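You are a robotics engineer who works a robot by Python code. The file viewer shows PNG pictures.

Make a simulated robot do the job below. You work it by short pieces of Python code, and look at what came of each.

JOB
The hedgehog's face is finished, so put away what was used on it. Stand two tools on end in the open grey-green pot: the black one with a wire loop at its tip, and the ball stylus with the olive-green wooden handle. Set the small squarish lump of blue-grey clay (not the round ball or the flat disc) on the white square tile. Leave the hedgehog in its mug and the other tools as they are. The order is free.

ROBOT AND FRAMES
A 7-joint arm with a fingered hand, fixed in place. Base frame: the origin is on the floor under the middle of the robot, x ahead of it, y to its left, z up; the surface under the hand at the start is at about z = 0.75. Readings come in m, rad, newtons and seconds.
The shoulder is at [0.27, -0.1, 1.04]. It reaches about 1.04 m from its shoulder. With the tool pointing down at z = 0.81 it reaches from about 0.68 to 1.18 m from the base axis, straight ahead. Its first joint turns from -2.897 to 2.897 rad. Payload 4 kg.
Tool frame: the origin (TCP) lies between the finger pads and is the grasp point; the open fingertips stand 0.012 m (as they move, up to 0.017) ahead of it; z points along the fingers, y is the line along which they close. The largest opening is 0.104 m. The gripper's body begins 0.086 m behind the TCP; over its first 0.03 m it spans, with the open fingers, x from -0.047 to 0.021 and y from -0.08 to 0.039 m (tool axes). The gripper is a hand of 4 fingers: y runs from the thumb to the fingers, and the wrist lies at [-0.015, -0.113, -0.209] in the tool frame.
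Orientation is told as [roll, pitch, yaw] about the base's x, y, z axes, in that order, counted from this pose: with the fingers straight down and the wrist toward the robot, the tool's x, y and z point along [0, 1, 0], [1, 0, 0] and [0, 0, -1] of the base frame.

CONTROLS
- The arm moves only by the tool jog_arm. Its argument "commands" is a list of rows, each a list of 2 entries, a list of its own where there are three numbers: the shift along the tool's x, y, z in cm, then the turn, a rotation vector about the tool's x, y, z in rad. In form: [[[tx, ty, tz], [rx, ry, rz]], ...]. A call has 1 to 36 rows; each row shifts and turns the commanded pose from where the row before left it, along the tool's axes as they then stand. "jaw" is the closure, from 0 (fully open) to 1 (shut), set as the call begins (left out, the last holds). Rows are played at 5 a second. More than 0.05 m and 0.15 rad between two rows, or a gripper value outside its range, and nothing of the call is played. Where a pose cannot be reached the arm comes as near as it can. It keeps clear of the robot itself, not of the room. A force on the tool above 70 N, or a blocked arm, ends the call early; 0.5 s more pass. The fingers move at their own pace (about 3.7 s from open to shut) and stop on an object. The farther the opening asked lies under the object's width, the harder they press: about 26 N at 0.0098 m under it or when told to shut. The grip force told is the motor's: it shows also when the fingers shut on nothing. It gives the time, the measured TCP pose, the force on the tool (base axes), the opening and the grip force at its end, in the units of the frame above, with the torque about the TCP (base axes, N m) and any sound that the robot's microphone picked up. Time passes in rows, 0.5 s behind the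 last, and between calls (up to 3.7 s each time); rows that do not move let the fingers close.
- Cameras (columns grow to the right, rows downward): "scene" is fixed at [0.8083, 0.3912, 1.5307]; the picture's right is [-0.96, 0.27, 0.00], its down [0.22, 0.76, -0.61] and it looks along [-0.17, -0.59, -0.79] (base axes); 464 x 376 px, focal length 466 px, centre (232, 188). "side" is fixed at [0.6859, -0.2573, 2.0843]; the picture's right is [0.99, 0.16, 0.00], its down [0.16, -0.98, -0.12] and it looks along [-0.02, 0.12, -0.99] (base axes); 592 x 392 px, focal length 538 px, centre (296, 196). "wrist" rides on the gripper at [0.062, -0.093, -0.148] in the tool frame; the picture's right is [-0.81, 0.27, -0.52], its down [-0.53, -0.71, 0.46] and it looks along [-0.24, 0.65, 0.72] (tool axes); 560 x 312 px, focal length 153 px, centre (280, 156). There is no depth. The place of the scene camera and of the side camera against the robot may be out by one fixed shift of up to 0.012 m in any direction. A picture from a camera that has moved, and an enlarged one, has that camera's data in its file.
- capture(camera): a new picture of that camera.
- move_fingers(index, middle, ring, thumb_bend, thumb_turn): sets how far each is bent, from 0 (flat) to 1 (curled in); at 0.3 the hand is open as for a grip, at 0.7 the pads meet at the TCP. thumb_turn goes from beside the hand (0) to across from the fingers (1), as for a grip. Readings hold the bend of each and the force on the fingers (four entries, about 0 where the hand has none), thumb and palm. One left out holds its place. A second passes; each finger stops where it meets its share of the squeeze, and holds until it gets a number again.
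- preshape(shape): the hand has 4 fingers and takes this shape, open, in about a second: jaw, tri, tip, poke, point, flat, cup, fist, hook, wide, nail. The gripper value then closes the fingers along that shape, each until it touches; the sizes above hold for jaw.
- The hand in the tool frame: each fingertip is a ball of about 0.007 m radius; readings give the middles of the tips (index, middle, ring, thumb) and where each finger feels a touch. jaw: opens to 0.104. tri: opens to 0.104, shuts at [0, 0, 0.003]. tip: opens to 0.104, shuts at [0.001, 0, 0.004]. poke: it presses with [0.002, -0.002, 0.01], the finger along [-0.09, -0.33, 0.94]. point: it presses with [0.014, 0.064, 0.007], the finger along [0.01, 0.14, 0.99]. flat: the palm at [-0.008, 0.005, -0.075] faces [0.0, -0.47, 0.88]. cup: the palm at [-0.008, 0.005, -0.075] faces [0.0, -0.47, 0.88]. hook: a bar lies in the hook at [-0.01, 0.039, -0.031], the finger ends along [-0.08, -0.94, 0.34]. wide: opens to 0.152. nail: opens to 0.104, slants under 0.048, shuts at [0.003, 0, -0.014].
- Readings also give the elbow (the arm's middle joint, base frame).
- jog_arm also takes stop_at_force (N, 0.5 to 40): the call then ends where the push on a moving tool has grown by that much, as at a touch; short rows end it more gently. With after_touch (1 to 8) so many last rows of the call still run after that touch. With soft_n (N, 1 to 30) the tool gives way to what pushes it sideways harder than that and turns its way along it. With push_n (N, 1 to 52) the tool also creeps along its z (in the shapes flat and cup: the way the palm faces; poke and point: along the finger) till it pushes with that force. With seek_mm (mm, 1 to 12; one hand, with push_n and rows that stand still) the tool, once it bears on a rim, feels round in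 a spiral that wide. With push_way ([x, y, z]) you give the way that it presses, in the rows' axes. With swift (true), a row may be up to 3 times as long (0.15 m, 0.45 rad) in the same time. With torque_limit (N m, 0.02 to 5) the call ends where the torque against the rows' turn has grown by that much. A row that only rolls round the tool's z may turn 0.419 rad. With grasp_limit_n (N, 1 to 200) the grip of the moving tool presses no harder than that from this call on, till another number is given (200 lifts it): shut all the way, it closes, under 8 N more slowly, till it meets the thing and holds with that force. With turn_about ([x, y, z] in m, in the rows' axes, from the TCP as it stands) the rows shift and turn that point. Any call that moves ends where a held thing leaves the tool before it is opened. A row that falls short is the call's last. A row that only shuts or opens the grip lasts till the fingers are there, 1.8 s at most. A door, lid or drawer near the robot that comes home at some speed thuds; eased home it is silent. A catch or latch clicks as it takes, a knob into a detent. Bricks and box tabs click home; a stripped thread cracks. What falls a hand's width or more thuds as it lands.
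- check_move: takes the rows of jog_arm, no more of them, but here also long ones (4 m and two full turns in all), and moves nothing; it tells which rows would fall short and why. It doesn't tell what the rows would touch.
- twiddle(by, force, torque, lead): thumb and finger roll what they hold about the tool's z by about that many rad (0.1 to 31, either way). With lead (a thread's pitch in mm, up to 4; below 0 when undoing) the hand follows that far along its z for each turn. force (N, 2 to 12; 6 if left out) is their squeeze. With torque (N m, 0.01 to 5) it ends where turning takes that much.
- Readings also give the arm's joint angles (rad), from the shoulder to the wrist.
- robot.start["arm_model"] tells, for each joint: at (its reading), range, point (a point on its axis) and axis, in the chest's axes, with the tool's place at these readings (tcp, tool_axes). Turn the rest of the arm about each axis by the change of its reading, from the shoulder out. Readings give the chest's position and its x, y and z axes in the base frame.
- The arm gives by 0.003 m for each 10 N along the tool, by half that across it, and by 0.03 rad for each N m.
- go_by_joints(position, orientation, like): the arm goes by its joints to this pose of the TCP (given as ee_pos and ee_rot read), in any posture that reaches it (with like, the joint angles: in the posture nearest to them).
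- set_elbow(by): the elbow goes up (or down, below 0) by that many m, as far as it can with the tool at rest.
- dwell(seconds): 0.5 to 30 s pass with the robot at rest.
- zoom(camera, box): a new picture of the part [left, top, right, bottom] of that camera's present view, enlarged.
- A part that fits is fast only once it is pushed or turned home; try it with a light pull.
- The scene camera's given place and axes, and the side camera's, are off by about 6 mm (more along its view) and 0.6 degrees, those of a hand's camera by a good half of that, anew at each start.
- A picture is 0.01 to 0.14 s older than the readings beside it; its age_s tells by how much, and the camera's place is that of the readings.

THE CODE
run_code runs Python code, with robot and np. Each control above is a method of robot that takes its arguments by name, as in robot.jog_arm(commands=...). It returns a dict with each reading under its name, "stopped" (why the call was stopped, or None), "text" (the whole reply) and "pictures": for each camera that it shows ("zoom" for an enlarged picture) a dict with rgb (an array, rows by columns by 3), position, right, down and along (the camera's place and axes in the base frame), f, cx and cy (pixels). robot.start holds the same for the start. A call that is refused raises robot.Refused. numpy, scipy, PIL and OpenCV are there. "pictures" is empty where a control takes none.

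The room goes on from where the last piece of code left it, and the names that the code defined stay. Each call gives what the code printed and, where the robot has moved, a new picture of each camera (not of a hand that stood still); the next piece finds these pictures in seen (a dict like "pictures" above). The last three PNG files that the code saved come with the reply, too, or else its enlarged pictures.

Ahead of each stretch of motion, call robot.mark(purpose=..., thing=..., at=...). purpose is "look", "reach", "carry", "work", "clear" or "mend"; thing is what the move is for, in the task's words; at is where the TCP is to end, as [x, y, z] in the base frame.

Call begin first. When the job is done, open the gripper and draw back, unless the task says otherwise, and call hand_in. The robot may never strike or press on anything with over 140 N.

Request:
begin()

```text
The code runs in /workdir/runs/start0.
time: 0.0
ee_pos: [0.732, -0.0864, 1.0328]
ee_rot: [0.002, 0.002, -0.001]
ft_force: [-0.1, -1.0, 0.4]
wrist_torque: [-0.02, 0.02, 0.01]
gripper_width: 0.1038
grasp_force: 0.0
shape: jaw
bend: [0.3, 0.3, 0.3, 0.3, 0.97]
finger forces: [0.0, 0.1, 0.0, 0.1, 0.0, 0.0]
fingertips: [[0.0056, 0.0576, 0.0031], [-0.0116, 0.0589, 0.004], [-0.0279, 0.0597, -0.0004], [0.0001, -0.0594, 0.0021]]
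joint angles: [-0.03, 0.0, -0.03, 2.299, 0.0, 0.197, 0.0]
elbow: [0.3101, -0.0984, 1.4664]
chest position: [0.2714, -0.0012, 1.0382]
chest axes: [[1.0, -0.0002, -0.0015], [0.0002, 1.0, 0.0008], [0.0015, -0.0008, 1.0]]
at 0 s; pictures: scene, wrist, side
```

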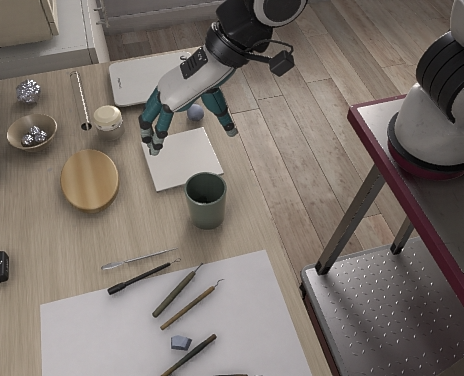

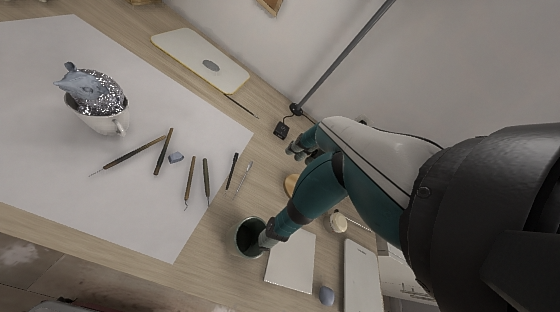

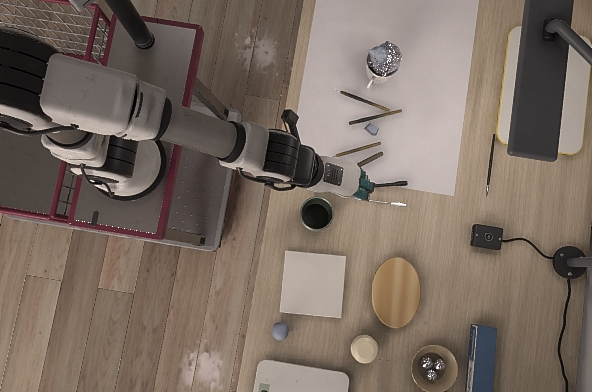

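```python
import numpy as np, json
from PIL import Image
print(robot.start.keys())
for k,v in robot.start['pictures'].items():
    print(k,{a:b for a,b in v.items() if a!='rgb'})
print(robot.start['arm_model'])
z1=robot.zoom(camera='scene',box=[90,230,240,376])
z2=robot.zoom(camera='side',box=[320,80,430,220])
z3=robot.zoom(camera='wrist',box=[140,110,280,230])
for z in (z1,z2,z3):
    p=z['pictures']['zoom']; print(p['rgb'].shape,{a:b for a,b in p.items() if a!='rgb'})
```

```text
dict_keys(['stopped', 'text', 'time', 'ee_pos', 'ee_rot', 'ft_force', 'wrist_torque', 'gripper_width', 'grasp_force', 'shape', 'bend', 'finger forces', 'fingertips', 'joint angles', 'elbow', 'chest position', 'chest axes', 'pictures', 'arm_model'])
scene {'position': array([0.8083, 0.3912, 1.5307]), 'right': array([-0.9616,  0.2744,  0.    ]), 'down': array([ 0.2165,  0.7588, -0.6143]), 'along': array([-0.1686, -0.5908, -0.789 ]), 'f': 466.3, 'cx': 232.0, 'cy': 188.0, 'age_s': 0.127}
wrist {'position': array([ 0.6405, -0.0236,  1.1806]), 'right': array([ 0.276 , -0.8103,  0.517 ]), 'down': array([-0.7138, -0.533 , -0.4544]), 'along': array([ 0.6438, -0.2436, -0.7254]), 'f': 152.7, 'cx': 280.0, 'cy': 156.0, 'age_s': 0.1}
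side {'position': array([ 0.6859, -0.2573,  2.0843]), 'right': array([0.9865, 0.1636, 0.    ]), 'down': array([ 0.1624, -0.9791, -0.1225]), 'along': array([-0.02  ,  0.1208, -0.9925]), 'f': 538.5, 'cx': 296.0, 'cy': 196.0, 'age_s': 0.118}
{'at': [-0.02932, 0.00035, -0.0295, 2.29842, -0.00017, 0.19652, 0.00035], 'range': [[-2.86234, 2.86234], [-1.46608, 2.05949], [-2.56563, 2.56563], [0.03491, 2.56563], [-2.86234, 2.86234], [-2.00713, 2.00713], [-3.00197, 3.00197]], 'point': [[-0.0014, -0.0993, -0.1428], [-0.0016, -0.0992, 0.0012], [-0.0017, -0.0991, 0.1284], [0.038, -0.0989, 0.4252], [0.1545, -0.0989, 0.3752], [0.3456, -0.0991, 0.2054], [0.3879, -0.0991, 0.1496]], 'axis': [[0.0015, -0.0008, -1.0], [-0.0294, 0.9996, -0.0008], [-0.0012, 0.0008, 1.0], [0.0001, 1.0, -0.0008], [0.7475, -0.0006, -0.6643], [-0.0001, 1.0, -0.001], [0.6034, -0.0008, -0.7974]], 'slides': [False, False, False, False, False, False, False], 'tcp': [0.4595, -0.0842, -0.0036], 'tool_axes': [[0.0002, 1.0, -0.0008], [1.0, -0.0002, 0.002], [0.002, -0.0008, -1.0]]}
(376, 464, 3) {'position': array([0.8083, 0.3912, 1.5307]), 'right': array([-0.9616,  0.2744,  0.    ]), 'down': array([ 0.2165,  0.7588, -0.6143]), 'along': array([-0.1686, -0.5908, -0.789 ]), 'f': 1201.0, 'cx': 404.5, 'cy': -108.2, 'age_s': 0.127}
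(392, 592, 3) {'position': array([ 0.6859, -0.2573,  2.0843]), 'right': array([0.9865, 0.1636, 0.    ]), 'down': array([ 0.1624, -0.9791, -0.1225]), 'along': array([-0.02  ,  0.1208, -0.9925]), 'f': 1507.8, 'cx': 74.8, 'cy': 324.8, 'age_s': 0.118}
(312, 560, 3) {'position': array([ 0.6405, -0.0236,  1.1806]), 'right': array([ 0.276 , -0.8103,  0.517 ]), 'down': array([-0.7138, -0.533 , -0.4544]), 'along': array([ 0.6438, -0.2436, -0.7254]), 'f': 397.1, 'cx': 462.0, 'cy': 119.6, 'age_s': 0.1}
at 0 s; pictures: 002_zoom.png, 003_zoom.png, 004_zoom.png
```

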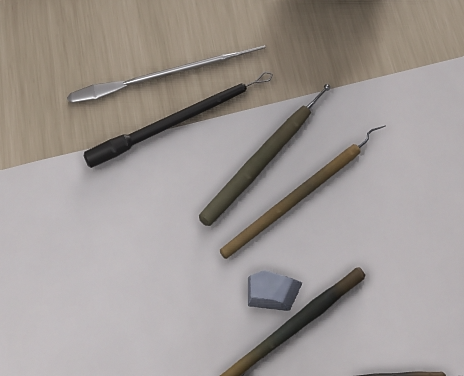

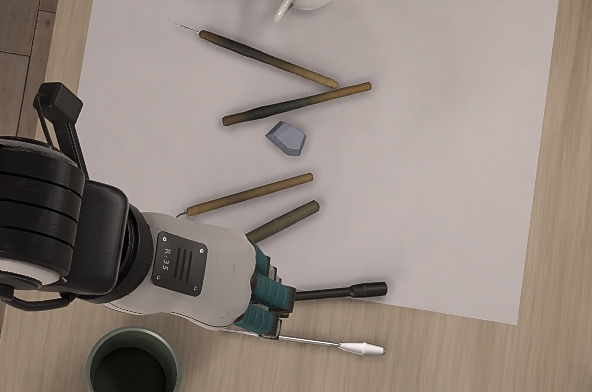

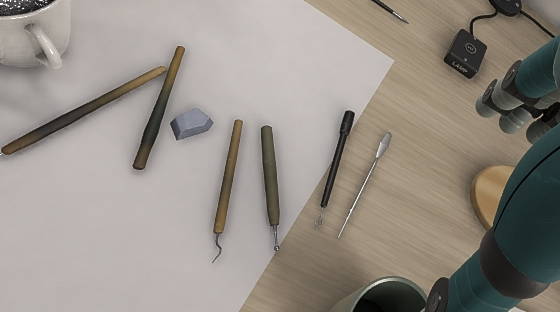

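```python
import cv2
from scipy.spatial.transform import Rotation as Rot
def zoom(cam,box,name=None,scale=2):
    p=robot.zoom(camera=cam,box=box)['pictures']['zoom']
    p=dict(p)
    if scale!=1:
        im=Image.fromarray(p['rgb']); im=im.resize((im.width*scale,im.height*scale),Image.LANCZOS)
        p['rgb']=np.array(im); p['f']*=scale; p['cx']*=scale; p['cy']*=scale
    if name: Image.fromarray(p['rgb']).save(name)
    return p
def ray(p,u,v):
    d=np.array(p['along'])+(u-p['cx'])/p['f']*np.array(p['right'])+(v-p['cy'])/p['f']*np.array(p['down'])
    return np.array(p['position']),d/np.linalg.norm(d)
def onz(p,u,v,z):
    o,d=ray(p,u,v); return o+d*(z-o[2])/d[2]
def proj(p,X):
    X=np.array(X)-p['position']; z=X@p['along']
    return np.array([p['cx']+p['f']*(X@p['right'])/z,p['cy']+p['f']*(X@p['down'])/z])
def tri(*obs):
    A=np.zeros((3,3));b=np.zeros(3);R=[]
    for p,u,v in obs:
        o,d=ray(p,u,v);M=np.eye(3)-np.outer(d,d);A+=M;b+=M@o;R.append((M,o))
    X=np.linalg.solve(A,b)
    return X.round(4),[round(float(np.linalg.norm(M@(X-o))),4) for M,o in R]
s1=zoom('scene',[100,235,225,335],'a.png')
w1=zoom('wrist',[155,140,275,215],'b.png')
d1=zoom('side',[325,110,445,215],'c.png')
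```

```text
at 0 s; pictures: a.png, b.png, c.png
```

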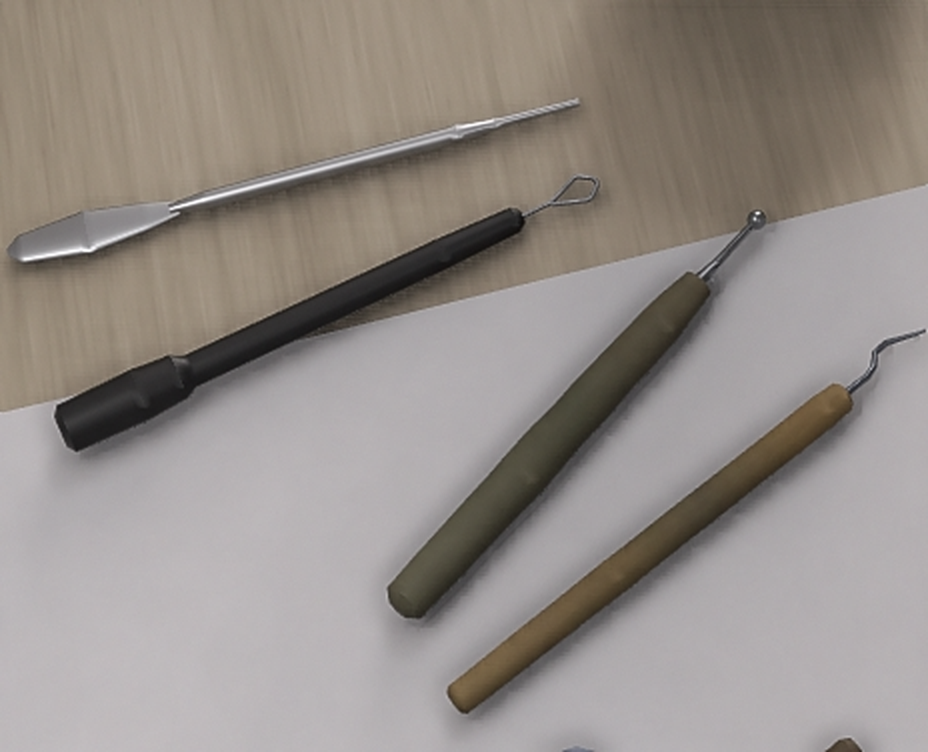

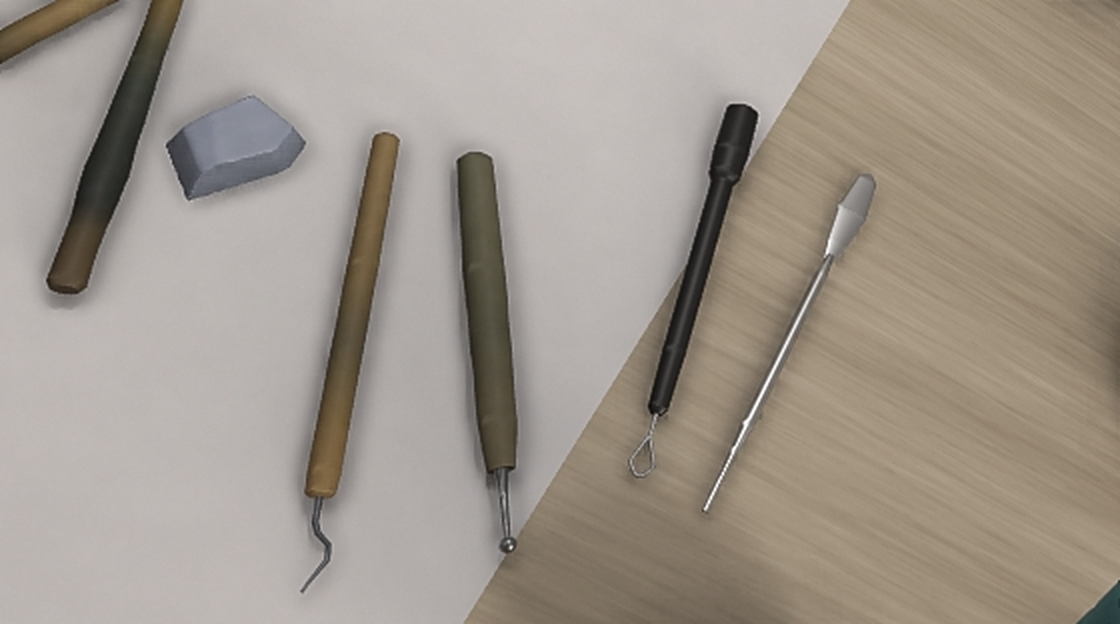

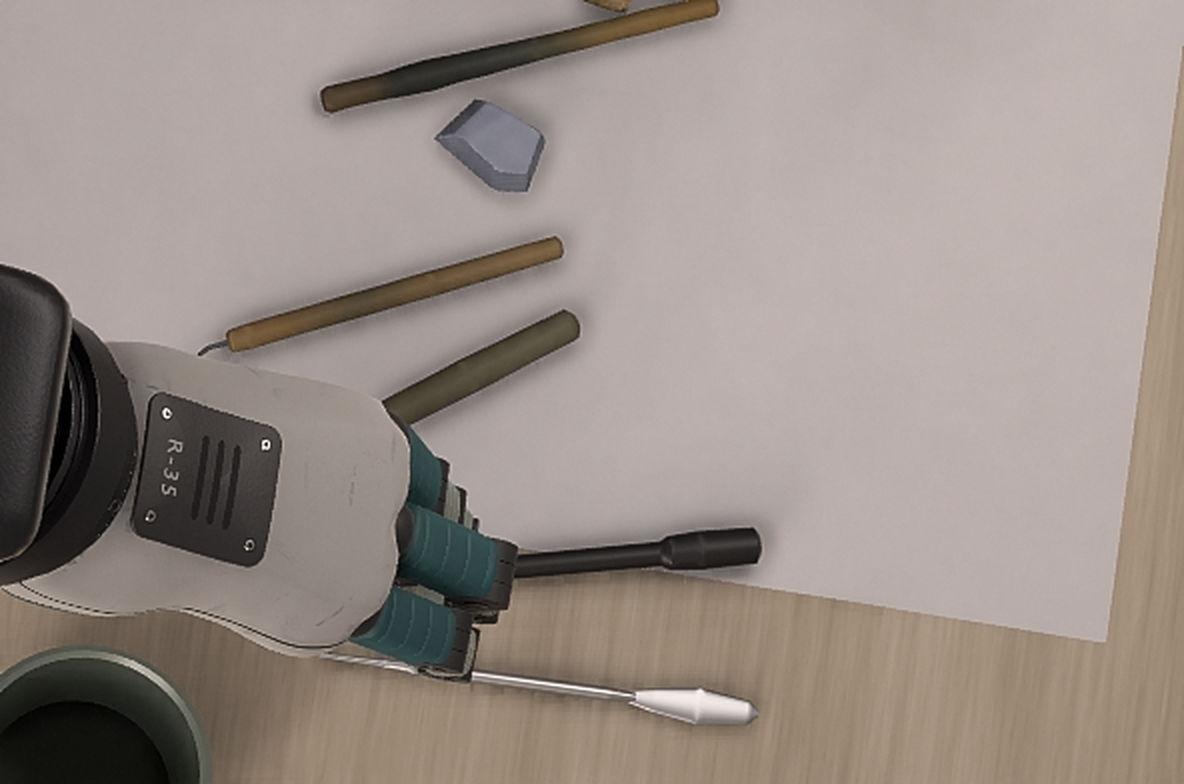

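```python
s2=zoom('scene',[130,115,250,235],'a.png')
w2=zoom('wrist',[220,200,340,305],'b.png')
d2=zoom('side',[250,190,380,325],'c.png')
```

```text
at 0 s; pictures: a.png, b.png, c.png
```

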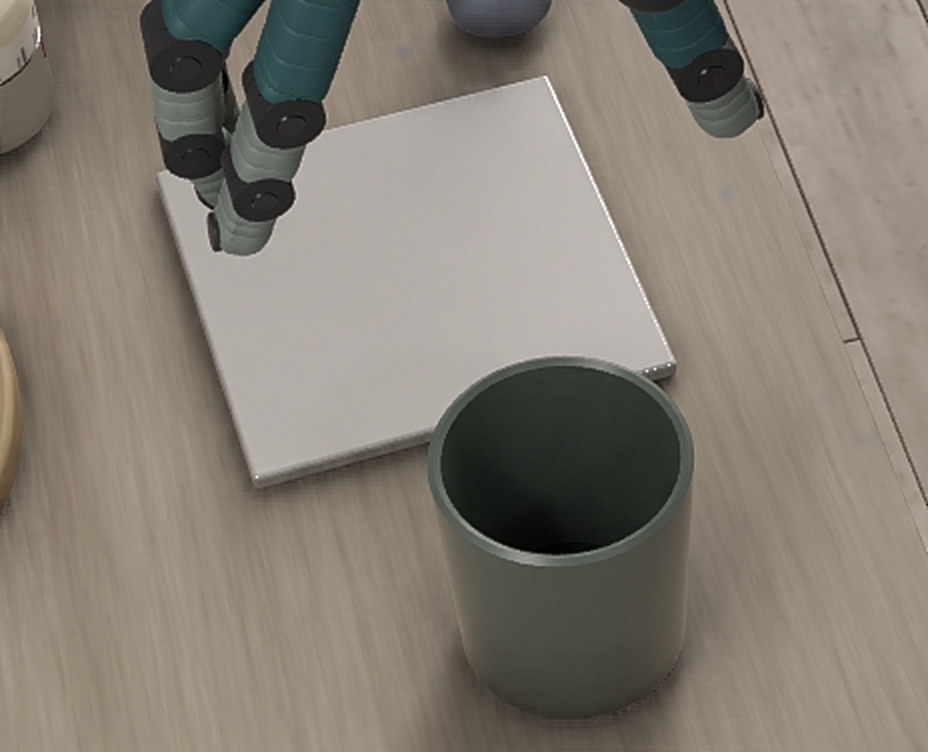

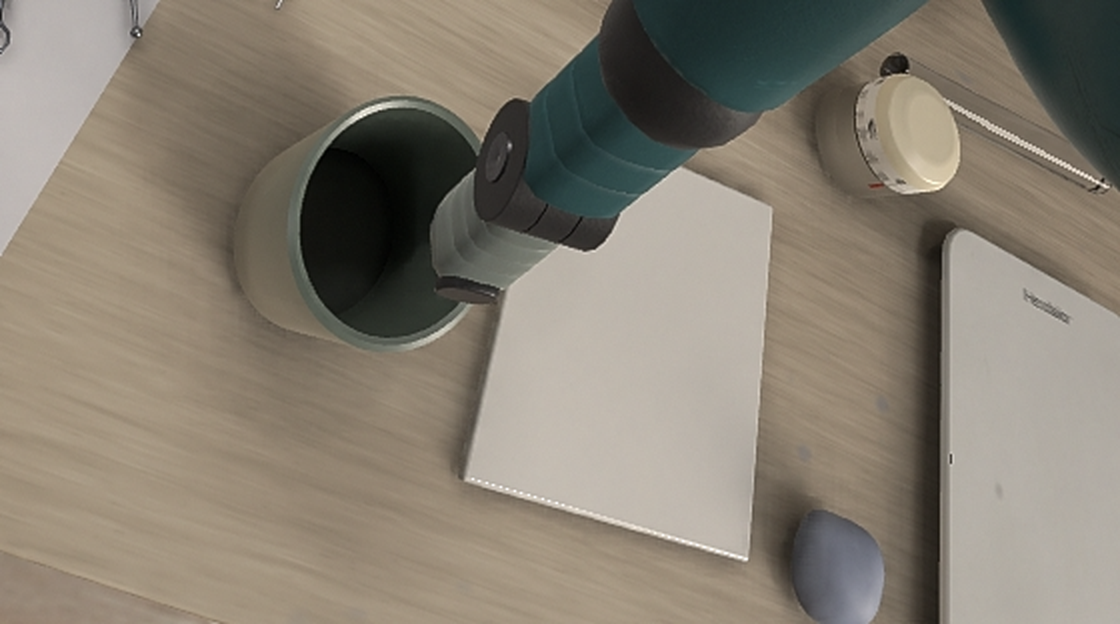

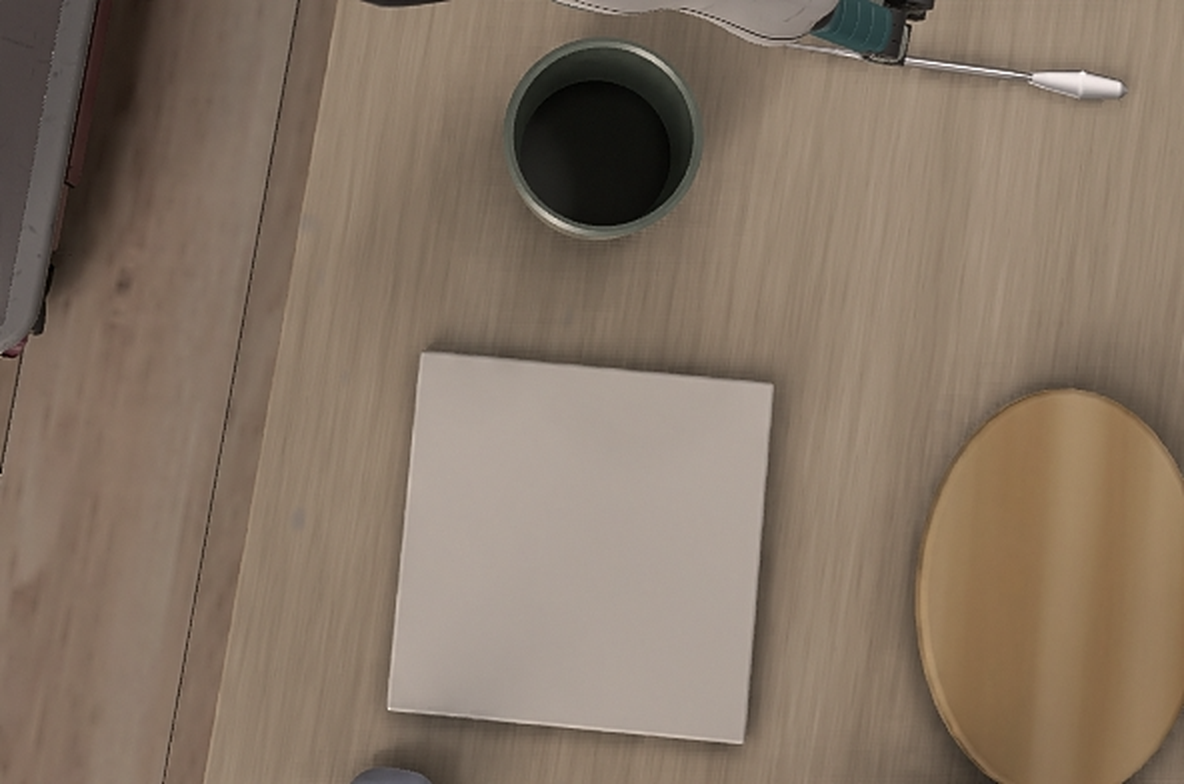

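```python
s3=zoom('scene',[150,315,222,373],'a.png')
w3=zoom('wrist',[150,138,205,178],'b.png')
d3=zoom('side',[335,100,405,158],'c.png')
```

```text
at 0 s; pictures: a.png, b.png, c.png
```

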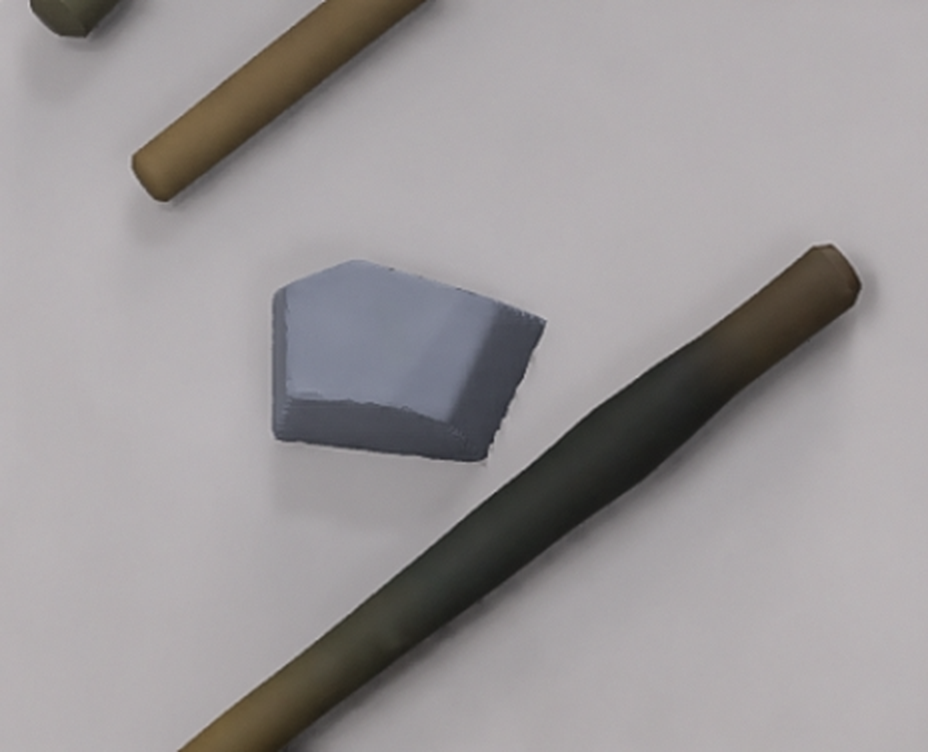

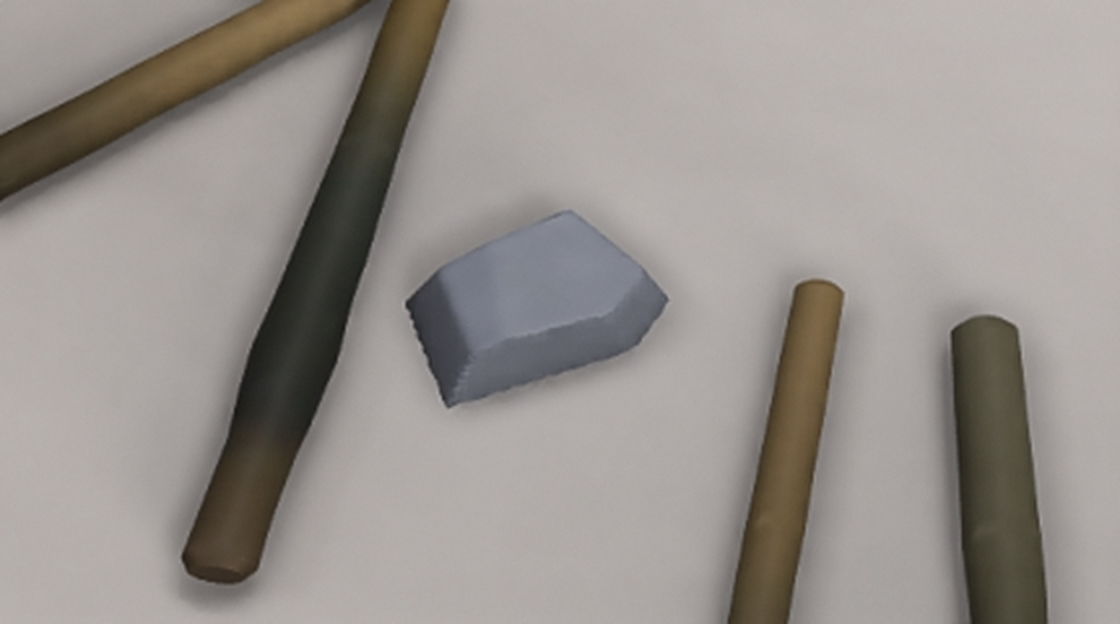

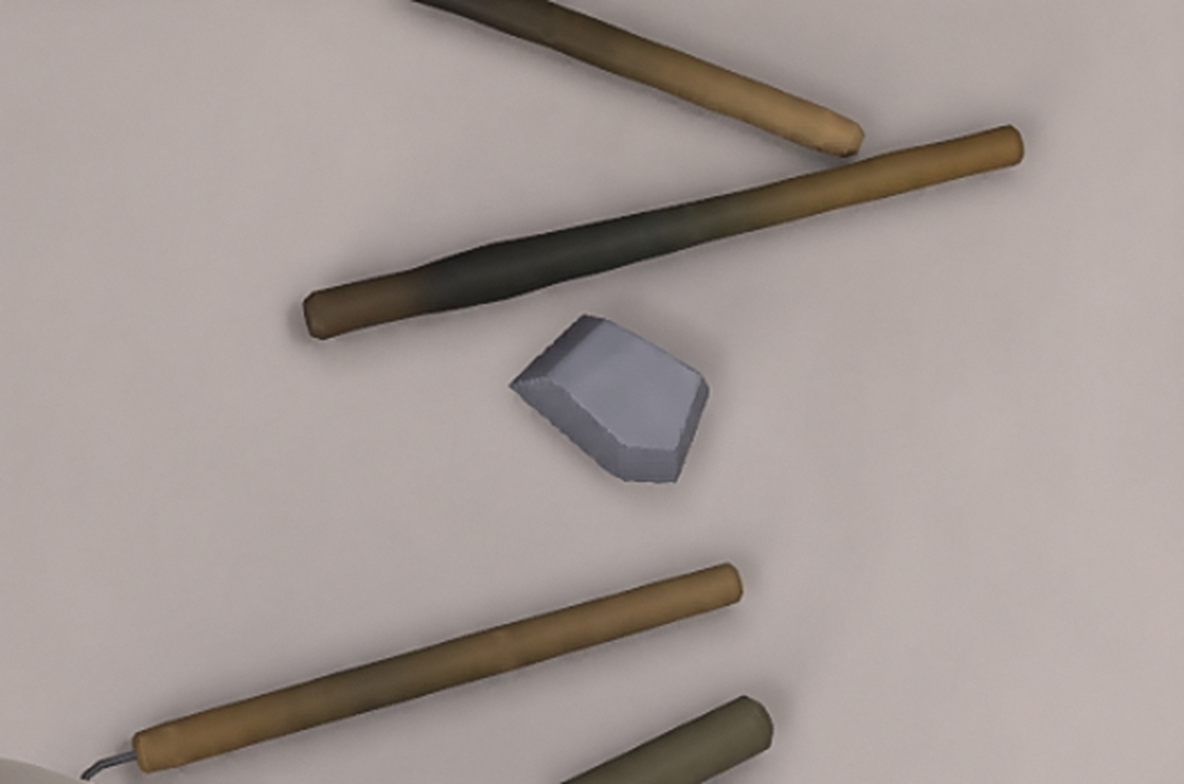

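```python
pts={
'ball':[(s1,757,219,'s'),(w1,508,545,'w')],
'sty_neck':[(s1,698,282,'s'),(w1,501,466,'w')],
'sty_butt':[(s1,404,602,'s'),(w1,474,158,'w'),(d1,574,321,'d')],
'loop_tip':[(s1,597,183,'s'),(w1,640,477,'w')],
'blk_neck':[(s1,523,218,'s'),(w1,657,412,'w')],
'blk_butt':[(s1,66,427,'s'),(w1,743,107,'w'),(d1,760,545,'d')],
'spat_tip':[(s1,579,101,'s'),(w1,705,513,'w')],
'spat_butt':[(s1,8,252,'s'),(w1,868,174,'w'),(d1,758,712,'d')],
'hook_neck':[(s1,846,393,'s'),(w1,320,494,'w'),(d1,229,342,'d')],
'hook_butt':[(s1,456,699,'s'),(w1,387,136,'w'),(d1,561,246,'d')],
'lumpA':[(s3,546,321,'s'),(w3,449,408,'w'),(d3,509,385,'d')],
'lumpB':[(s3,486,461,'s'),(w3,405,303,'w'),(d3,584,315,'d')],
'lumpCt':[(s3,289,399,'s'),(w3,568,211,'w'),(d3,701,374,'d')],
'lumpDt':[(s3,287,288,'s'),(w3,646,271,'w'),(d3,674,450,'d')],
'lumpEt':[(s3,355,260,'s'),(w3,612,312,'w'),(d3,622,445,'d')],
'lumpAt':[(s3,499,305,'s'),(w3,474,347,'w'),(d3,549,376,'d')],
'lumpBt':[(s3,449,420,'s'),(w3,441,269,'w'),(d3,604,319,'d')],
'tile1':[(s2,675,363,'s'),(w2,465,479,'w'),(d2,422,352,'d')],
'tile2':[(s2,547,76,'s'),(w2,748,559,'w'),(d2,389,709,'d')],
'tile3':[(s2,158,174,'s'),(w2,772,208,'w'),(d2,743,742,'d')],
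'tile4':[(s2,255,478,'s'),(d2,773,384,'d')],
'dark_end':[(s3,840,265,'s'),(w3,219,567,'w'),(d3,309,315,'d')],
}
for k,o in pts.items(): print(k,tri(*[x[:3] for x in o]),[onz(x[0],x[1],x[2],0.755).round(4)[:2] for x in o])
from scipy.optimize import least_squares
def adj(p,c):
    q=dict(p);R=Rot.from_rotvec(c[3:]).as_matrix()
    q['position']=np.array(p['position'])+c[:3]
    for a in('right','down','along'):q[a]=R@np.array(p[a])
    return q
names=list(pts)
def res(x):
    C={'s':x[0:6],'w':x[6:12],'d':x[12:18]};r=[]
    for i,k in enumerate(names):
        X=x[18+3*i:21+3*i]
        for p,u,v,c in pts[k]:
            q=adj(p,C[c]);dist=np.linalg.norm(X-q['position'])
            r+=list((proj(q,X)-[u,v])/p['f']*dist/0.0005)
    for c,(sp,sr) in {'s':(0.007,0.007),'w':(0.0025,0.004),'d':(0.007,0.007)}.items():
        r+=list(C[c][:3]/sp)+list(C[c][3:]/sr)
    return np.array(r)
x0=np.concatenate([np.zeros(18)]+[tri(*[x[:3] for x in pts[k]])[0] for k in names])
sol=least_squares(res,x0);x=sol.x
print(x[:18].reshape(3,6).round(4),sol.cost)
P={k:x[18+3*i:21+3*i] for i,k in enumerate(names)}
for k in P:print(k,P[k].round(4))
CAL={'s':x[0:6],'w':x[6:12],'d':x[12:18]}
```

```text
ball (array([ 0.7478, -0.0369,  0.7496]), [0.0029, 0.0029]) [array([ 0.746 , -0.0321]), array([ 0.7489, -0.0382])]
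sty_neck (array([ 0.7664, -0.0223,  0.7524]), [0.0029, 0.0029]) [array([ 0.7642, -0.0189]), array([ 0.7682, -0.0239])]
sty_butt (array([0.8523, 0.0432, 0.7571]), [0.0033, 0.0044, 0.0049]) [array([0.8493, 0.0434]), array([0.8529, 0.0391]), array([0.8559, 0.0475])]
loop_tip (array([ 0.7848, -0.061 ,  0.7458]), [0.0034, 0.0034]) [array([ 0.7826, -0.0532]), array([ 0.7846, -0.0622])]
blk_neck (array([ 0.8052, -0.0547,  0.749 ]), [0.0035, 0.0035]) [array([ 0.8026, -0.0485]), array([ 0.8059, -0.0564])]
blk_butt (array([ 0.9232, -0.0217,  0.7609]), [0.0042, 0.0041, 0.0047]) [array([ 0.9201, -0.0229]), array([ 0.9274, -0.0258]), array([ 0.9282, -0.0177])]
spat_tip (array([ 0.784 , -0.0855,  0.7468]), [0.0032, 0.0032]) [array([ 0.782, -0.078]), array([ 0.7839, -0.0863])]
spat_butt (array([ 0.9316, -0.0765,  0.7551]), [0.0035, 0.0043, 0.0047]) [array([ 0.9285, -0.0745]), array([ 0.9313, -0.0808]), array([ 0.9353, -0.0734])]
hook_neck (array([0.7394, 0.0183, 0.7543]), [0.0034, 0.0045, 0.0044]) [array([0.7364, 0.0203]), array([0.7391, 0.0138]), array([0.7425, 0.0214])]
hook_butt (array([0.8449, 0.0687, 0.7546]), [0.0031, 0.0041, 0.0046]) [array([0.8419, 0.0697]), array([0.8444, 0.0645]), array([0.8479, 0.0722])]
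lumpA (array([0.798 , 0.1001, 0.7482]), [0.0028, 0.0041, 0.0045]) [array([0.7954, 0.1031]), array([0.7953, 0.0939]), array([0.8001, 0.1021])]
lumpB (array([0.8098, 0.1159, 0.7481]), [0.0029, 0.0038, 0.0044]) [array([0.8069, 0.1188]), array([0.8069, 0.1098]), array([0.8119, 0.1176])]
lumpCt (array([0.8322, 0.1051, 0.7593]), [0.0026, 0.0038, 0.0043]) [array([0.8297, 0.104 ]), array([0.8339, 0.1024]), array([0.8352, 0.11  ])]
lumpDt (array([0.8296, 0.0902, 0.7586]), [0.0027, 0.0041, 0.0042]) [array([0.827 , 0.0895]), array([0.8313, 0.0869]), array([0.8323, 0.0948])]
lumpEt (array([0.8201, 0.0893, 0.7594]), [0.0025, 0.0041, 0.0041]) [array([0.8177, 0.0883]), array([0.8221, 0.0863]), array([0.8226, 0.0942])]
lumpAt (array([0.804 , 0.1004, 0.7595]), [0.0032, 0.0038, 0.0042]) [array([0.8008, 0.0994]), array([0.8059, 0.0977]), array([0.8072, 0.105 ])]
lumpBt (array([0.8131, 0.1129, 0.7582]), [0.0028, 0.004, 0.0042]) [array([0.8103, 0.1123]), array([0.8146, 0.1097]), array([0.8158, 0.1175])]
tile1 (array([ 0.6528, -0.234 ,  0.762 ]), [0.0053, 0.005, 0.0038]) [array([ 0.6485, -0.2343]), array([ 0.6526, -0.2432]), array([ 0.6564, -0.233 ])]
tile2 (array([ 0.6631, -0.3802,  0.7633]), [0.0062, 0.0042, 0.0044]) [array([ 0.6578, -0.3822]), array([ 0.6636, -0.393 ]), array([ 0.6674, -0.3814])]
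tile3 (array([ 0.8095, -0.3704,  0.7628]), [0.0056, 0.0045, 0.0049]) [array([ 0.8059, -0.3722]), array([ 0.8124, -0.3827]), array([ 0.8151, -0.3706])]
tile4 (array([ 0.8007, -0.2217,  0.7596]), [0.0038, 0.0038]) [array([ 0.7969, -0.2246]), array([ 0.8049, -0.222 ])]
dark_end (array([0.759 , 0.1057, 0.7541]), [0.0025, 0.0041, 0.0043]) [array([0.7566, 0.1065]), array([0.7586, 0.1012]), array([0.7612, 0.1092])]
[[ 0.0002 -0.0023  0.0021 -0.0034  0.0003  0.006 ]
 [ 0.0002  0.0004 -0.0001  0.0013 -0.0002 -0.0008]
 [-0.0015 -0.0011 -0.0012 -0.0037  0.0019 -0.0026]] 11.453412959211008
ball [ 0.7484 -0.0373  0.7582]
sty_neck [ 0.7668 -0.023   0.7603]
sty_butt [0.8514 0.0394 0.7592]
loop_tip [ 0.7852 -0.0614  0.7531]
blk_neck [ 0.8056 -0.0553  0.7556]
blk_butt [ 0.9227 -0.0254  0.7617]
spat_tip [ 0.7846 -0.0856  0.7539]
spat_butt [ 0.9315 -0.0803  0.7552]
hook_neck [0.7388 0.0145 0.7574]
hook_butt [0.8439 0.0648 0.7571]
lumpA [0.797  0.0958 0.7516]
lumpB [0.8087 0.1117 0.7516]
lumpCt [0.8311 0.101  0.7623]
lumpDt [0.8286 0.0861 0.7615]
lumpEt [0.8191 0.0852 0.7624]
lumpAt [0.803  0.0962 0.763 ]
lumpBt [0.8121 0.1086 0.7615]
tile1 [ 0.6525 -0.239   0.7606]
tile2 [ 0.6631 -0.3865  0.7609]
tile3 [ 0.8101 -0.3765  0.7604]
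tile4 [ 0.8005 -0.2284  0.7604]
dark_end [0.7581 0.1013 0.758 ]
at 0 s; pictures: none, as the robot has not moved
```

```python
S2,W2,D2=adj(s2,CAL['s']),adj(w2,CAL['w']),adj(d2,CAL['d'])
rim=[(S2,[(429,462),(693,455),(560,355),(560,566),(470,383),(650,535)]),(D2,[(505,138),(702,138),(603,38),(603,235)]),(W2,[(288,235),(400,97),(385,351)])]
def rr(x):
    r=[]
    for p,L in rim:
        for u,v in L: r.append(np.linalg.norm(onz(p,u,v,x[2])[:2]-x[:2])-x[3])
    return np.array(r)
so=least_squares(rr,[0.72,-0.14,0.85,0.04]);print(so.x,so.fun.round(4))
POT=so.x
print('inner',[np.linalg.norm(onz(S2,u,v,POT[2])[:2]-POT[:2]).round(4) for u,v in[(441,460),(681,455),(560,365),(560,554)]])
for z in (0.755,0.76,0.77):
  print('bottom',[ (onz(D2,u,v,z)[:2]-POT[:2]).round(4) for u,v in[(671,155),(597,81)]])
print('outer base',[ (onz(S2,u,v,0.751)[:2]-POT[:2]).round(4) for u,v in[(575,716),(461,640),(685,635)]])
S1,W1,D1=adj(s1,CAL['s']),adj(w1,CAL['w']),adj(d1,CAL['d'])
def wid(p,a,b,z): return np.linalg.norm(onz(p,*a,z)-onz(p,*b,z)).round(4)
print('blk shaft',wid(D1,(600,547),(602,572),.757),'blk butt',wid(D1,(730,529),(733,566),.757),'sty',wid(D1,(470,357),(486,387),.758),wid(D1,(550,316),(565,344),.758))
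print('blk step',onz(D1,665,552,.758),onz(S1,185,372,.758))
am=robot.start['arm_model']
CP=np.array(robot.start['chest position']);CA=np.array(robot.start['chest axes']).T
q0=np.array(am['at']);AX=np.array(am['axis']);AX/=np.linalg.norm(AX,axis=1)[:,None];PT=np.array(am['point']);RG=np.array(am['range'])
def fk(q,allp=False):
    R=np.eye(3);t=np.zeros(3);ps=[]
    for i in range(7):
        ps.append(CP+CA@(R@PT[i]+t))
        Ri=Rot.from_rotvec(AX[i]*(q[i]-q0[i])).as_matrix()
        t=t+R@(PT[i]-Ri@PT[i]);R=R@Ri
    p=CP+CA@(R@np.array(am['tcp'])+t);Rt=CA@R@np.array(am['tool_axes']).T
    return (p,Rt,ps) if allp else (p,Rt)
print(fk(q0,True))
```

```text
[ 0.71158595 -0.14465737  0.8444327   0.0396498 ] [ 0.     -0.0004  0.0002  0.0008  0.0011  0.     -0.0008 -0.0002 -0.0002
 -0.0006  0.0006 -0.001   0.0004]
inner [np.float64(0.0361), np.float64(0.0357), np.float64(0.0358), np.float64(0.0361)]
bottom [array([0.0319, 0.0051]), array([-0.0042,  0.0313])]
bottom [array([0.0317, 0.0047]), array([-0.0042,  0.0308])]
bottom [array([0.0312, 0.0038]), array([-0.0044,  0.0297])]
outer base [array([0.0074, 0.0306]), array([ 0.036 , -0.0078]), array([-0.0344,  0.0099])]
blk shaft 0.0084 blk butt 0.0125 sty 0.0114 0.0107
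blk step [ 0.89298319 -0.03271012  0.758     ] [ 0.8930028  -0.03417332  0.758     ]
(array([ 0.73087776, -0.08548902,  1.03384339]), array([[ 3.98800000e-04,  1.00000296e+00,  4.99840000e-04],
       [ 1.00000060e+00, -4.01600000e-04, -4.00000000e-07],
       [-3.00000000e-07,  4.99840000e-04, -1.00000364e+00]]), [array([ 0.26976594, -0.10038548,  0.89532266]), array([ 0.26978196, -0.10040064,  1.03932304]), array([ 0.26987278, -0.10040238,  1.16652327]), array([ 0.31001802, -0.10044776,  1.46326388]), array([ 0.42644302, -0.10043106,  1.41308913]), array([ 0.61728828, -0.10053344,  1.24300232]), array([ 0.65950458, -0.10049726,  1.18713887])])
at 0 s; pictures: none, as the robot has not moved
```

```python
from scipy.spatial.transform import Slerp, RotationSpline
from scipy.interpolate import PchipInterpolator
R0=np.array([[0,1,0],[1,0,0],[0,0,-1.]]).T
def Rof(rpy): return Rot.from_euler('xyz',rpy).as_matrix()@R0
def Ryaw(d): return Rof([0,0,np.radians(d)])
def Rins(head,dip):
    h=np.array([np.cos(np.radians(head)),np.sin(np.radians(head)),0]);d=np.radians(dip)
    z=np.cos(d)*h+np.array([0,0,-np.sin(d)]);x=-np.sin(d)*h+np.array([0,0,-np.cos(d)])
    return np.array([x,np.cross(z,x),z]).T
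last=robot.start
def pose(r=None):
    r=r or last
    return np.array(r['ee_pos']),Rof(r['ee_rot'])
def torows(poses):
    rows=[]
    for (p0,Ra),(p1,Rb) in zip(poses[:-1],poses[1:]):
        rows.append([[float(a) for a in (Ra.T@(np.array(p1)-p0)*100)],[float(a) for a in Rot.from_matrix(Ra.T@Rb).as_rotvec()]])
    return rows
def path(way,ds=0.03,dr=0.11,nmin=3):
    ps=np.array([w[0] for w in way],float);Rs=Rot.from_matrix(np.array([w[1] for w in way]))
    seg=[max(np.linalg.norm(ps[i+1]-ps[i])/ds,(Rs[i].inv()*Rs[i+1]).magnitude()/dr,1e-3) for i in range(len(way)-1)]
    T=np.concatenate([[0],np.cumsum(seg)]);f=PchipInterpolator(T,ps);g=Slerp(T,Rs)
    n=max(nmin,int(np.ceil(T[-1]))+2)
    while True:
        w=np.ones(n);w[0]=w[-1]=0.35
        if n>4:w[1]=w[-2]=0.72
        t=np.clip(np.concatenate([[0],np.cumsum(w)])/w.sum()*T[-1],0,T[-1])
        poses=[(f(a),g(a).as_matrix()) for a in t];rows=torows(poses)
        if max(np.linalg.norm(r[0]) for r in rows)<4.8 and max(np.linalg.norm(r[1]) for r in rows)<0.145:return rows,poses
        n+=1
def show(r):
    global last;last=r;print(r['text'])
Z=[[0,0,0],[0,0,0]]
plan=[pose(),([0.818,0.096,0.80],Ryaw(58)),([0.818,0.096,0.763],Ryaw(58)),([0.81,-0.1,0.88],Ryaw(30)),([0.735,-0.31,0.775],Ryaw(0)),([0.80,-0.2,0.9],Ryaw(-30)),([0.83,-0.05,0.76],Ryaw(-75)),([0.83,-0.05,0.88],Ryaw(-75))]
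for head in (-130,-110,-90,-70):
  for dip in (10,22):
    pl=plan+[([0.712,-0.16,0.97],Rins(head,dip)),([0.712,-0.16,0.855],Rins(head,dip))]
    pl=[(np.array(a),b) for a,b in pl]
    print(head,dip,np.degrees(Rot.from_matrix(Ryaw(-75).T@Rins(head,dip)).magnitude()).round(),robot.check_move(commands=torows(pl))['text'])
def ik(p,R,q):
    q=np.array(q,float)
    for _ in range(100):
        pc,Rc=fk(q);e=np.concatenate([p-pc,0.3*Rot.from_matrix(R@Rc.T).as_rotvec()])
        if np.linalg.norm(e)<1e-5:break
        J=np.zeros((6,7))
        for i in range(7):
            qq=q.copy();qq[i]+=1e-5;p2,R2=fk(qq);J[:,i]=np.concatenate([p2-pc,0.3*Rot.from_matrix(R2@Rc.T).as_rotvec()])/1e-5
        dq=J.T@np.linalg.solve(J@J.T+1e-4*np.eye(6),e);dq*=min(1,0.1/np.abs(dq).max());q=np.clip(q+dq,RG[:,0],RG[:,1])
    return q,np.linalg.norm(e)
q=q0
for p,R in plan+[([0.712,-0.16,0.97],Rins(-110,20)),([0.712,-0.16,0.855],Rins(-110,20))]:
    q,e=ik(np.array(p),R,q);print(q.round(2),round(e,4),fk(q,True)[2][5].round(3))
D3,S3,W3=adj(d3,CAL['d']),adj(s3,CAL['s']),adj(w3,CAL['w'])
print('C',onz(S3,274,438,.7515),onz(D3,709,388,.7515),'D',onz(W3,669,299,.7515),onz(D3,676,483,.7515),'E',onz(W3,638,344,.7515),onz(D3,625,481,.7515))
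print('dark',onz(D3,1022,144,.757),onz(D3,309,315,.757),'edge',onz(D3,620,267,.757),onz(D3,700,243,.757))
print('paper edge',onz(S1,0,412,.751),onz(S1,928,184,.751))
```

```text
-130 10 86.0 every row is in reach
fingertips at the last pose, as now bent (base frame): [[0.755, -0.198, 0.85], [0.754, -0.202, 0.867], [0.754, -0.201, 0.884], [0.666, -0.123, 0.856]]
-130 22 76.0 every row is in reach
fingertips at the last pose, as now bent (base frame): [[0.756, -0.197, 0.85], [0.752, -0.203, 0.865], [0.751, -0.205, 0.883], [0.666, -0.123, 0.856]]
-110 10 94.0 every row is in reach
fingertips at the last pose, as now bent (base frame): [[0.766, -0.181, 0.85], [0.766, -0.185, 0.867], [0.766, -0.184, 0.884], [0.656, -0.141, 0.856]]
-110 22 85.0 every row is in reach
fingertips at the last pose, as now bent (base frame): [[0.766, -0.179, 0.85], [0.765, -0.187, 0.865], [0.764, -0.189, 0.883], [0.656, -0.141, 0.856]]
-90 10 105.0 every row is in reach
fingertips at the last pose, as now bent (base frame): [[0.77, -0.161, 0.85], [0.771, -0.165, 0.867], [0.771, -0.164, 0.884], [0.653, -0.161, 0.856]]
-90 22 98.0 every row is in reach
fingertips at the last pose, as now bent (base frame): [[0.77, -0.16, 0.85], [0.771, -0.167, 0.865], [0.771, -0.17, 0.883], [0.653, -0.161, 0.856]]
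-70 10 118.0 would fall short: row 8, 9 (row 8: joint 4 at its end (1 is at the shoulder); short by 0.014 m and 0.14 rad; another posture of the arm reaches the last pose)
fingertips at the last pose, as now bent (base frame): [[0.767, -0.141, 0.85], [0.77, -0.144, 0.867], [0.769, -0.143, 0.884], [0.657, -0.181, 0.856]]
-70 22 112.0 would fall short: row 8, 9 (row 8: joint 4 at its end (1 is at the shoulder); short by 0.015 m and 0.14 rad; no clear posture reaches the last pose from here; it does with the tool turned by [-0.035, 0.087, -0.244] rad about the base axes)
fingertips at the last pose, as now bent (base frame): [[0.767, -0.14, 0.85], [0.77, -0.146, 0.865], [0.771, -0.149, 0.882], [0.657, -0.181, 0.856]]
[-0.03  0.01 -0.03  2.3   0.02  0.2  -0.02] 0.0 [ 0.619 -0.102  1.242]
[ 0.35  0.86  0.7   1.97  0.25  0.04 -1.21] 0.0 [ 0.771 -0.008  1.009]
[ 0.34  0.95  0.69  1.96  0.22 -0.02 -1.24] 0.0 [ 0.771 -0.008  0.972]
[ 0.76  0.62  0.76  2.14  0.36  0.02 -1.09] 0.0 [ 0.719 -0.17   1.089]
[ 1.18  0.85  0.74  2.25  0.29 -0.32 -1.08] 0.0 [ 0.622 -0.325  0.984]
[ 0.61  0.46  0.57  2.21  1.33 -0.47 -1.11] 0.0 [ 0.694 -0.156  1.109]
[ 0.13  0.94  0.57  1.86  1.76 -1.14 -0.49] 0.0 [0.786 0.056 0.969]
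[ 0.2   0.73  0.68  1.87  1.93 -1.22 -0.68] 0.0 [0.786 0.056 1.089]
[ 0.12  0.61  0.6   2.21  1.61 -1.64 -1.74] 0.0 [0.671 0.059 1.056]
[ 0.06  0.89  0.51  2.18  1.51 -1.68 -1.51] 0.0 [0.671 0.059 0.941]
C [0.83445278 0.10122065 0.7515    ] [0.83411025 0.10142661 0.7515    ] D [0.83081584 0.08290147 0.7515    ] [0.83062524 0.08248766 0.7515    ] E [0.82122561 0.08158489 0.7515    ] [0.82117615 0.08133768 0.7515    ]
dark [0.88455608 0.15549594 0.757     ] [0.75791292 0.10175678 0.757     ] edge [0.8138056  0.12012966 0.757     ] [0.82787666 0.12706642 0.757     ]
paper edge [ 0.93884994 -0.03945381  0.751     ] [ 0.70336946 -0.03954483  0.751     ]
at 0 s; pictures: scene, wrist, side
```

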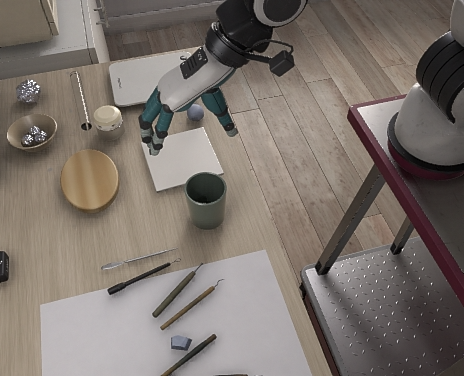

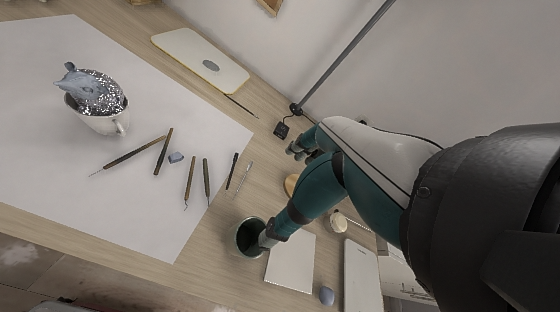

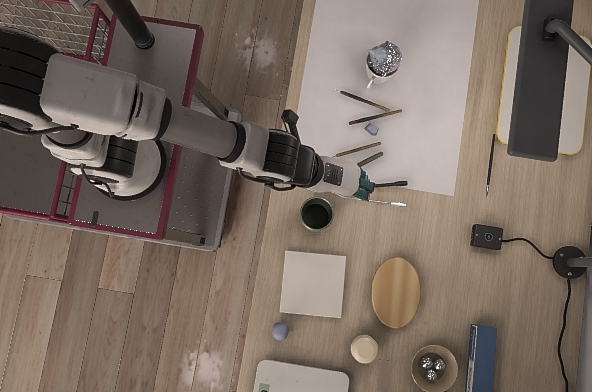

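```python
LUMP=np.array([0.819,0.0955]);RL=Ryaw(61)
gl=np.array([*LUMP,0.766])-RL@np.array([0.001,0,0])
robot.mark(purpose='reach',thing='small squarish lump of blue-grey clay',at=gl.tolist())
show(robot.preshape(shape='tip'))
rows,_=path([pose(),(gl+[-0.008,-0.016,0.10],RL),(gl+[0,0,0.028],RL)])
print(len(rows))
show(robot.jog_arm(commands=rows,jaw=0.69))
za=zoom('scene',[130,290,240,376],'a.png');zb=zoom('wrist',[215,135,345,235],'b.png')
```

```text
time: 0.9
ee_pos: [0.7315, -0.0863, 1.0328]
ee_rot: [0.004, 0.002, -0.001]
ft_force: [-0.3, 0.0, 0.1]
wrist_torque: [0.01, -0.01, -0.02]
gripper_width: 0.1031
grasp_force: 0.1
shape: tip
bend: [0.31, 0.9, 0.92, 0.3, 0.97]
finger forces: [0.1, 0.0, 0.1, 0.0, 0.0, 0.0]
fingertips: [[0.0014, 0.058, 0.0033], [-0.0091, -0.0031, -0.0434], [-0.0254, -0.0082, -0.0499], [0.0001, -0.0594, 0.0021]]
joint angles: [-0.03, 0.0, -0.03, 2.299, 0.003, 0.197, -0.002]
elbow: [0.3101, -0.0984, 1.4664]
chest position: [0.2714, -0.0011, 1.0382]
chest axes: [[1.0, 0.0, -0.0015], [0.0, 1.0, 0.0008], [0.0015, -0.0008, 1.0]]
15
time: 5.0
ee_pos: [0.8207, 0.0967, 0.7946]
ee_rot: [-0.007, -0.002, 1.065]
ft_force: [-0.3, -0.5, 0.2]
wrist_torque: [0.01, -0.03, -0.01]
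gripper_width: 0.0341
grasp_force: 0.0
shape: tip
bend: [0.58, 0.93, 0.95, 0.57, 1.0]
finger forces: [0.0, 0.0, 0.0, 0.2, 0.0, 0.0]
fingertips: [[-0.0005, 0.023, 0.0038], [-0.0091, -0.004, -0.0475], [-0.0254, -0.0069, -0.0552], [-0.0001, -0.0237, 0.0021]]
joint angles: [0.342, 0.871, 0.684, 1.955, 0.447, 0.073, -1.464]
elbow: [0.6008, -0.1921, 1.2922]
joints allow a turn about the tool's z of: [6.283, -3.142]
chest position: [0.2718, -0.0011, 1.0381]
chest axes: [[1.0, 0.0, -0.0019], [0.0, 1.0, 0.0008], [0.0019, -0.0008, 1.0]]
at 5 s; pictures: scene, wrist, side, a.png, b.png
```

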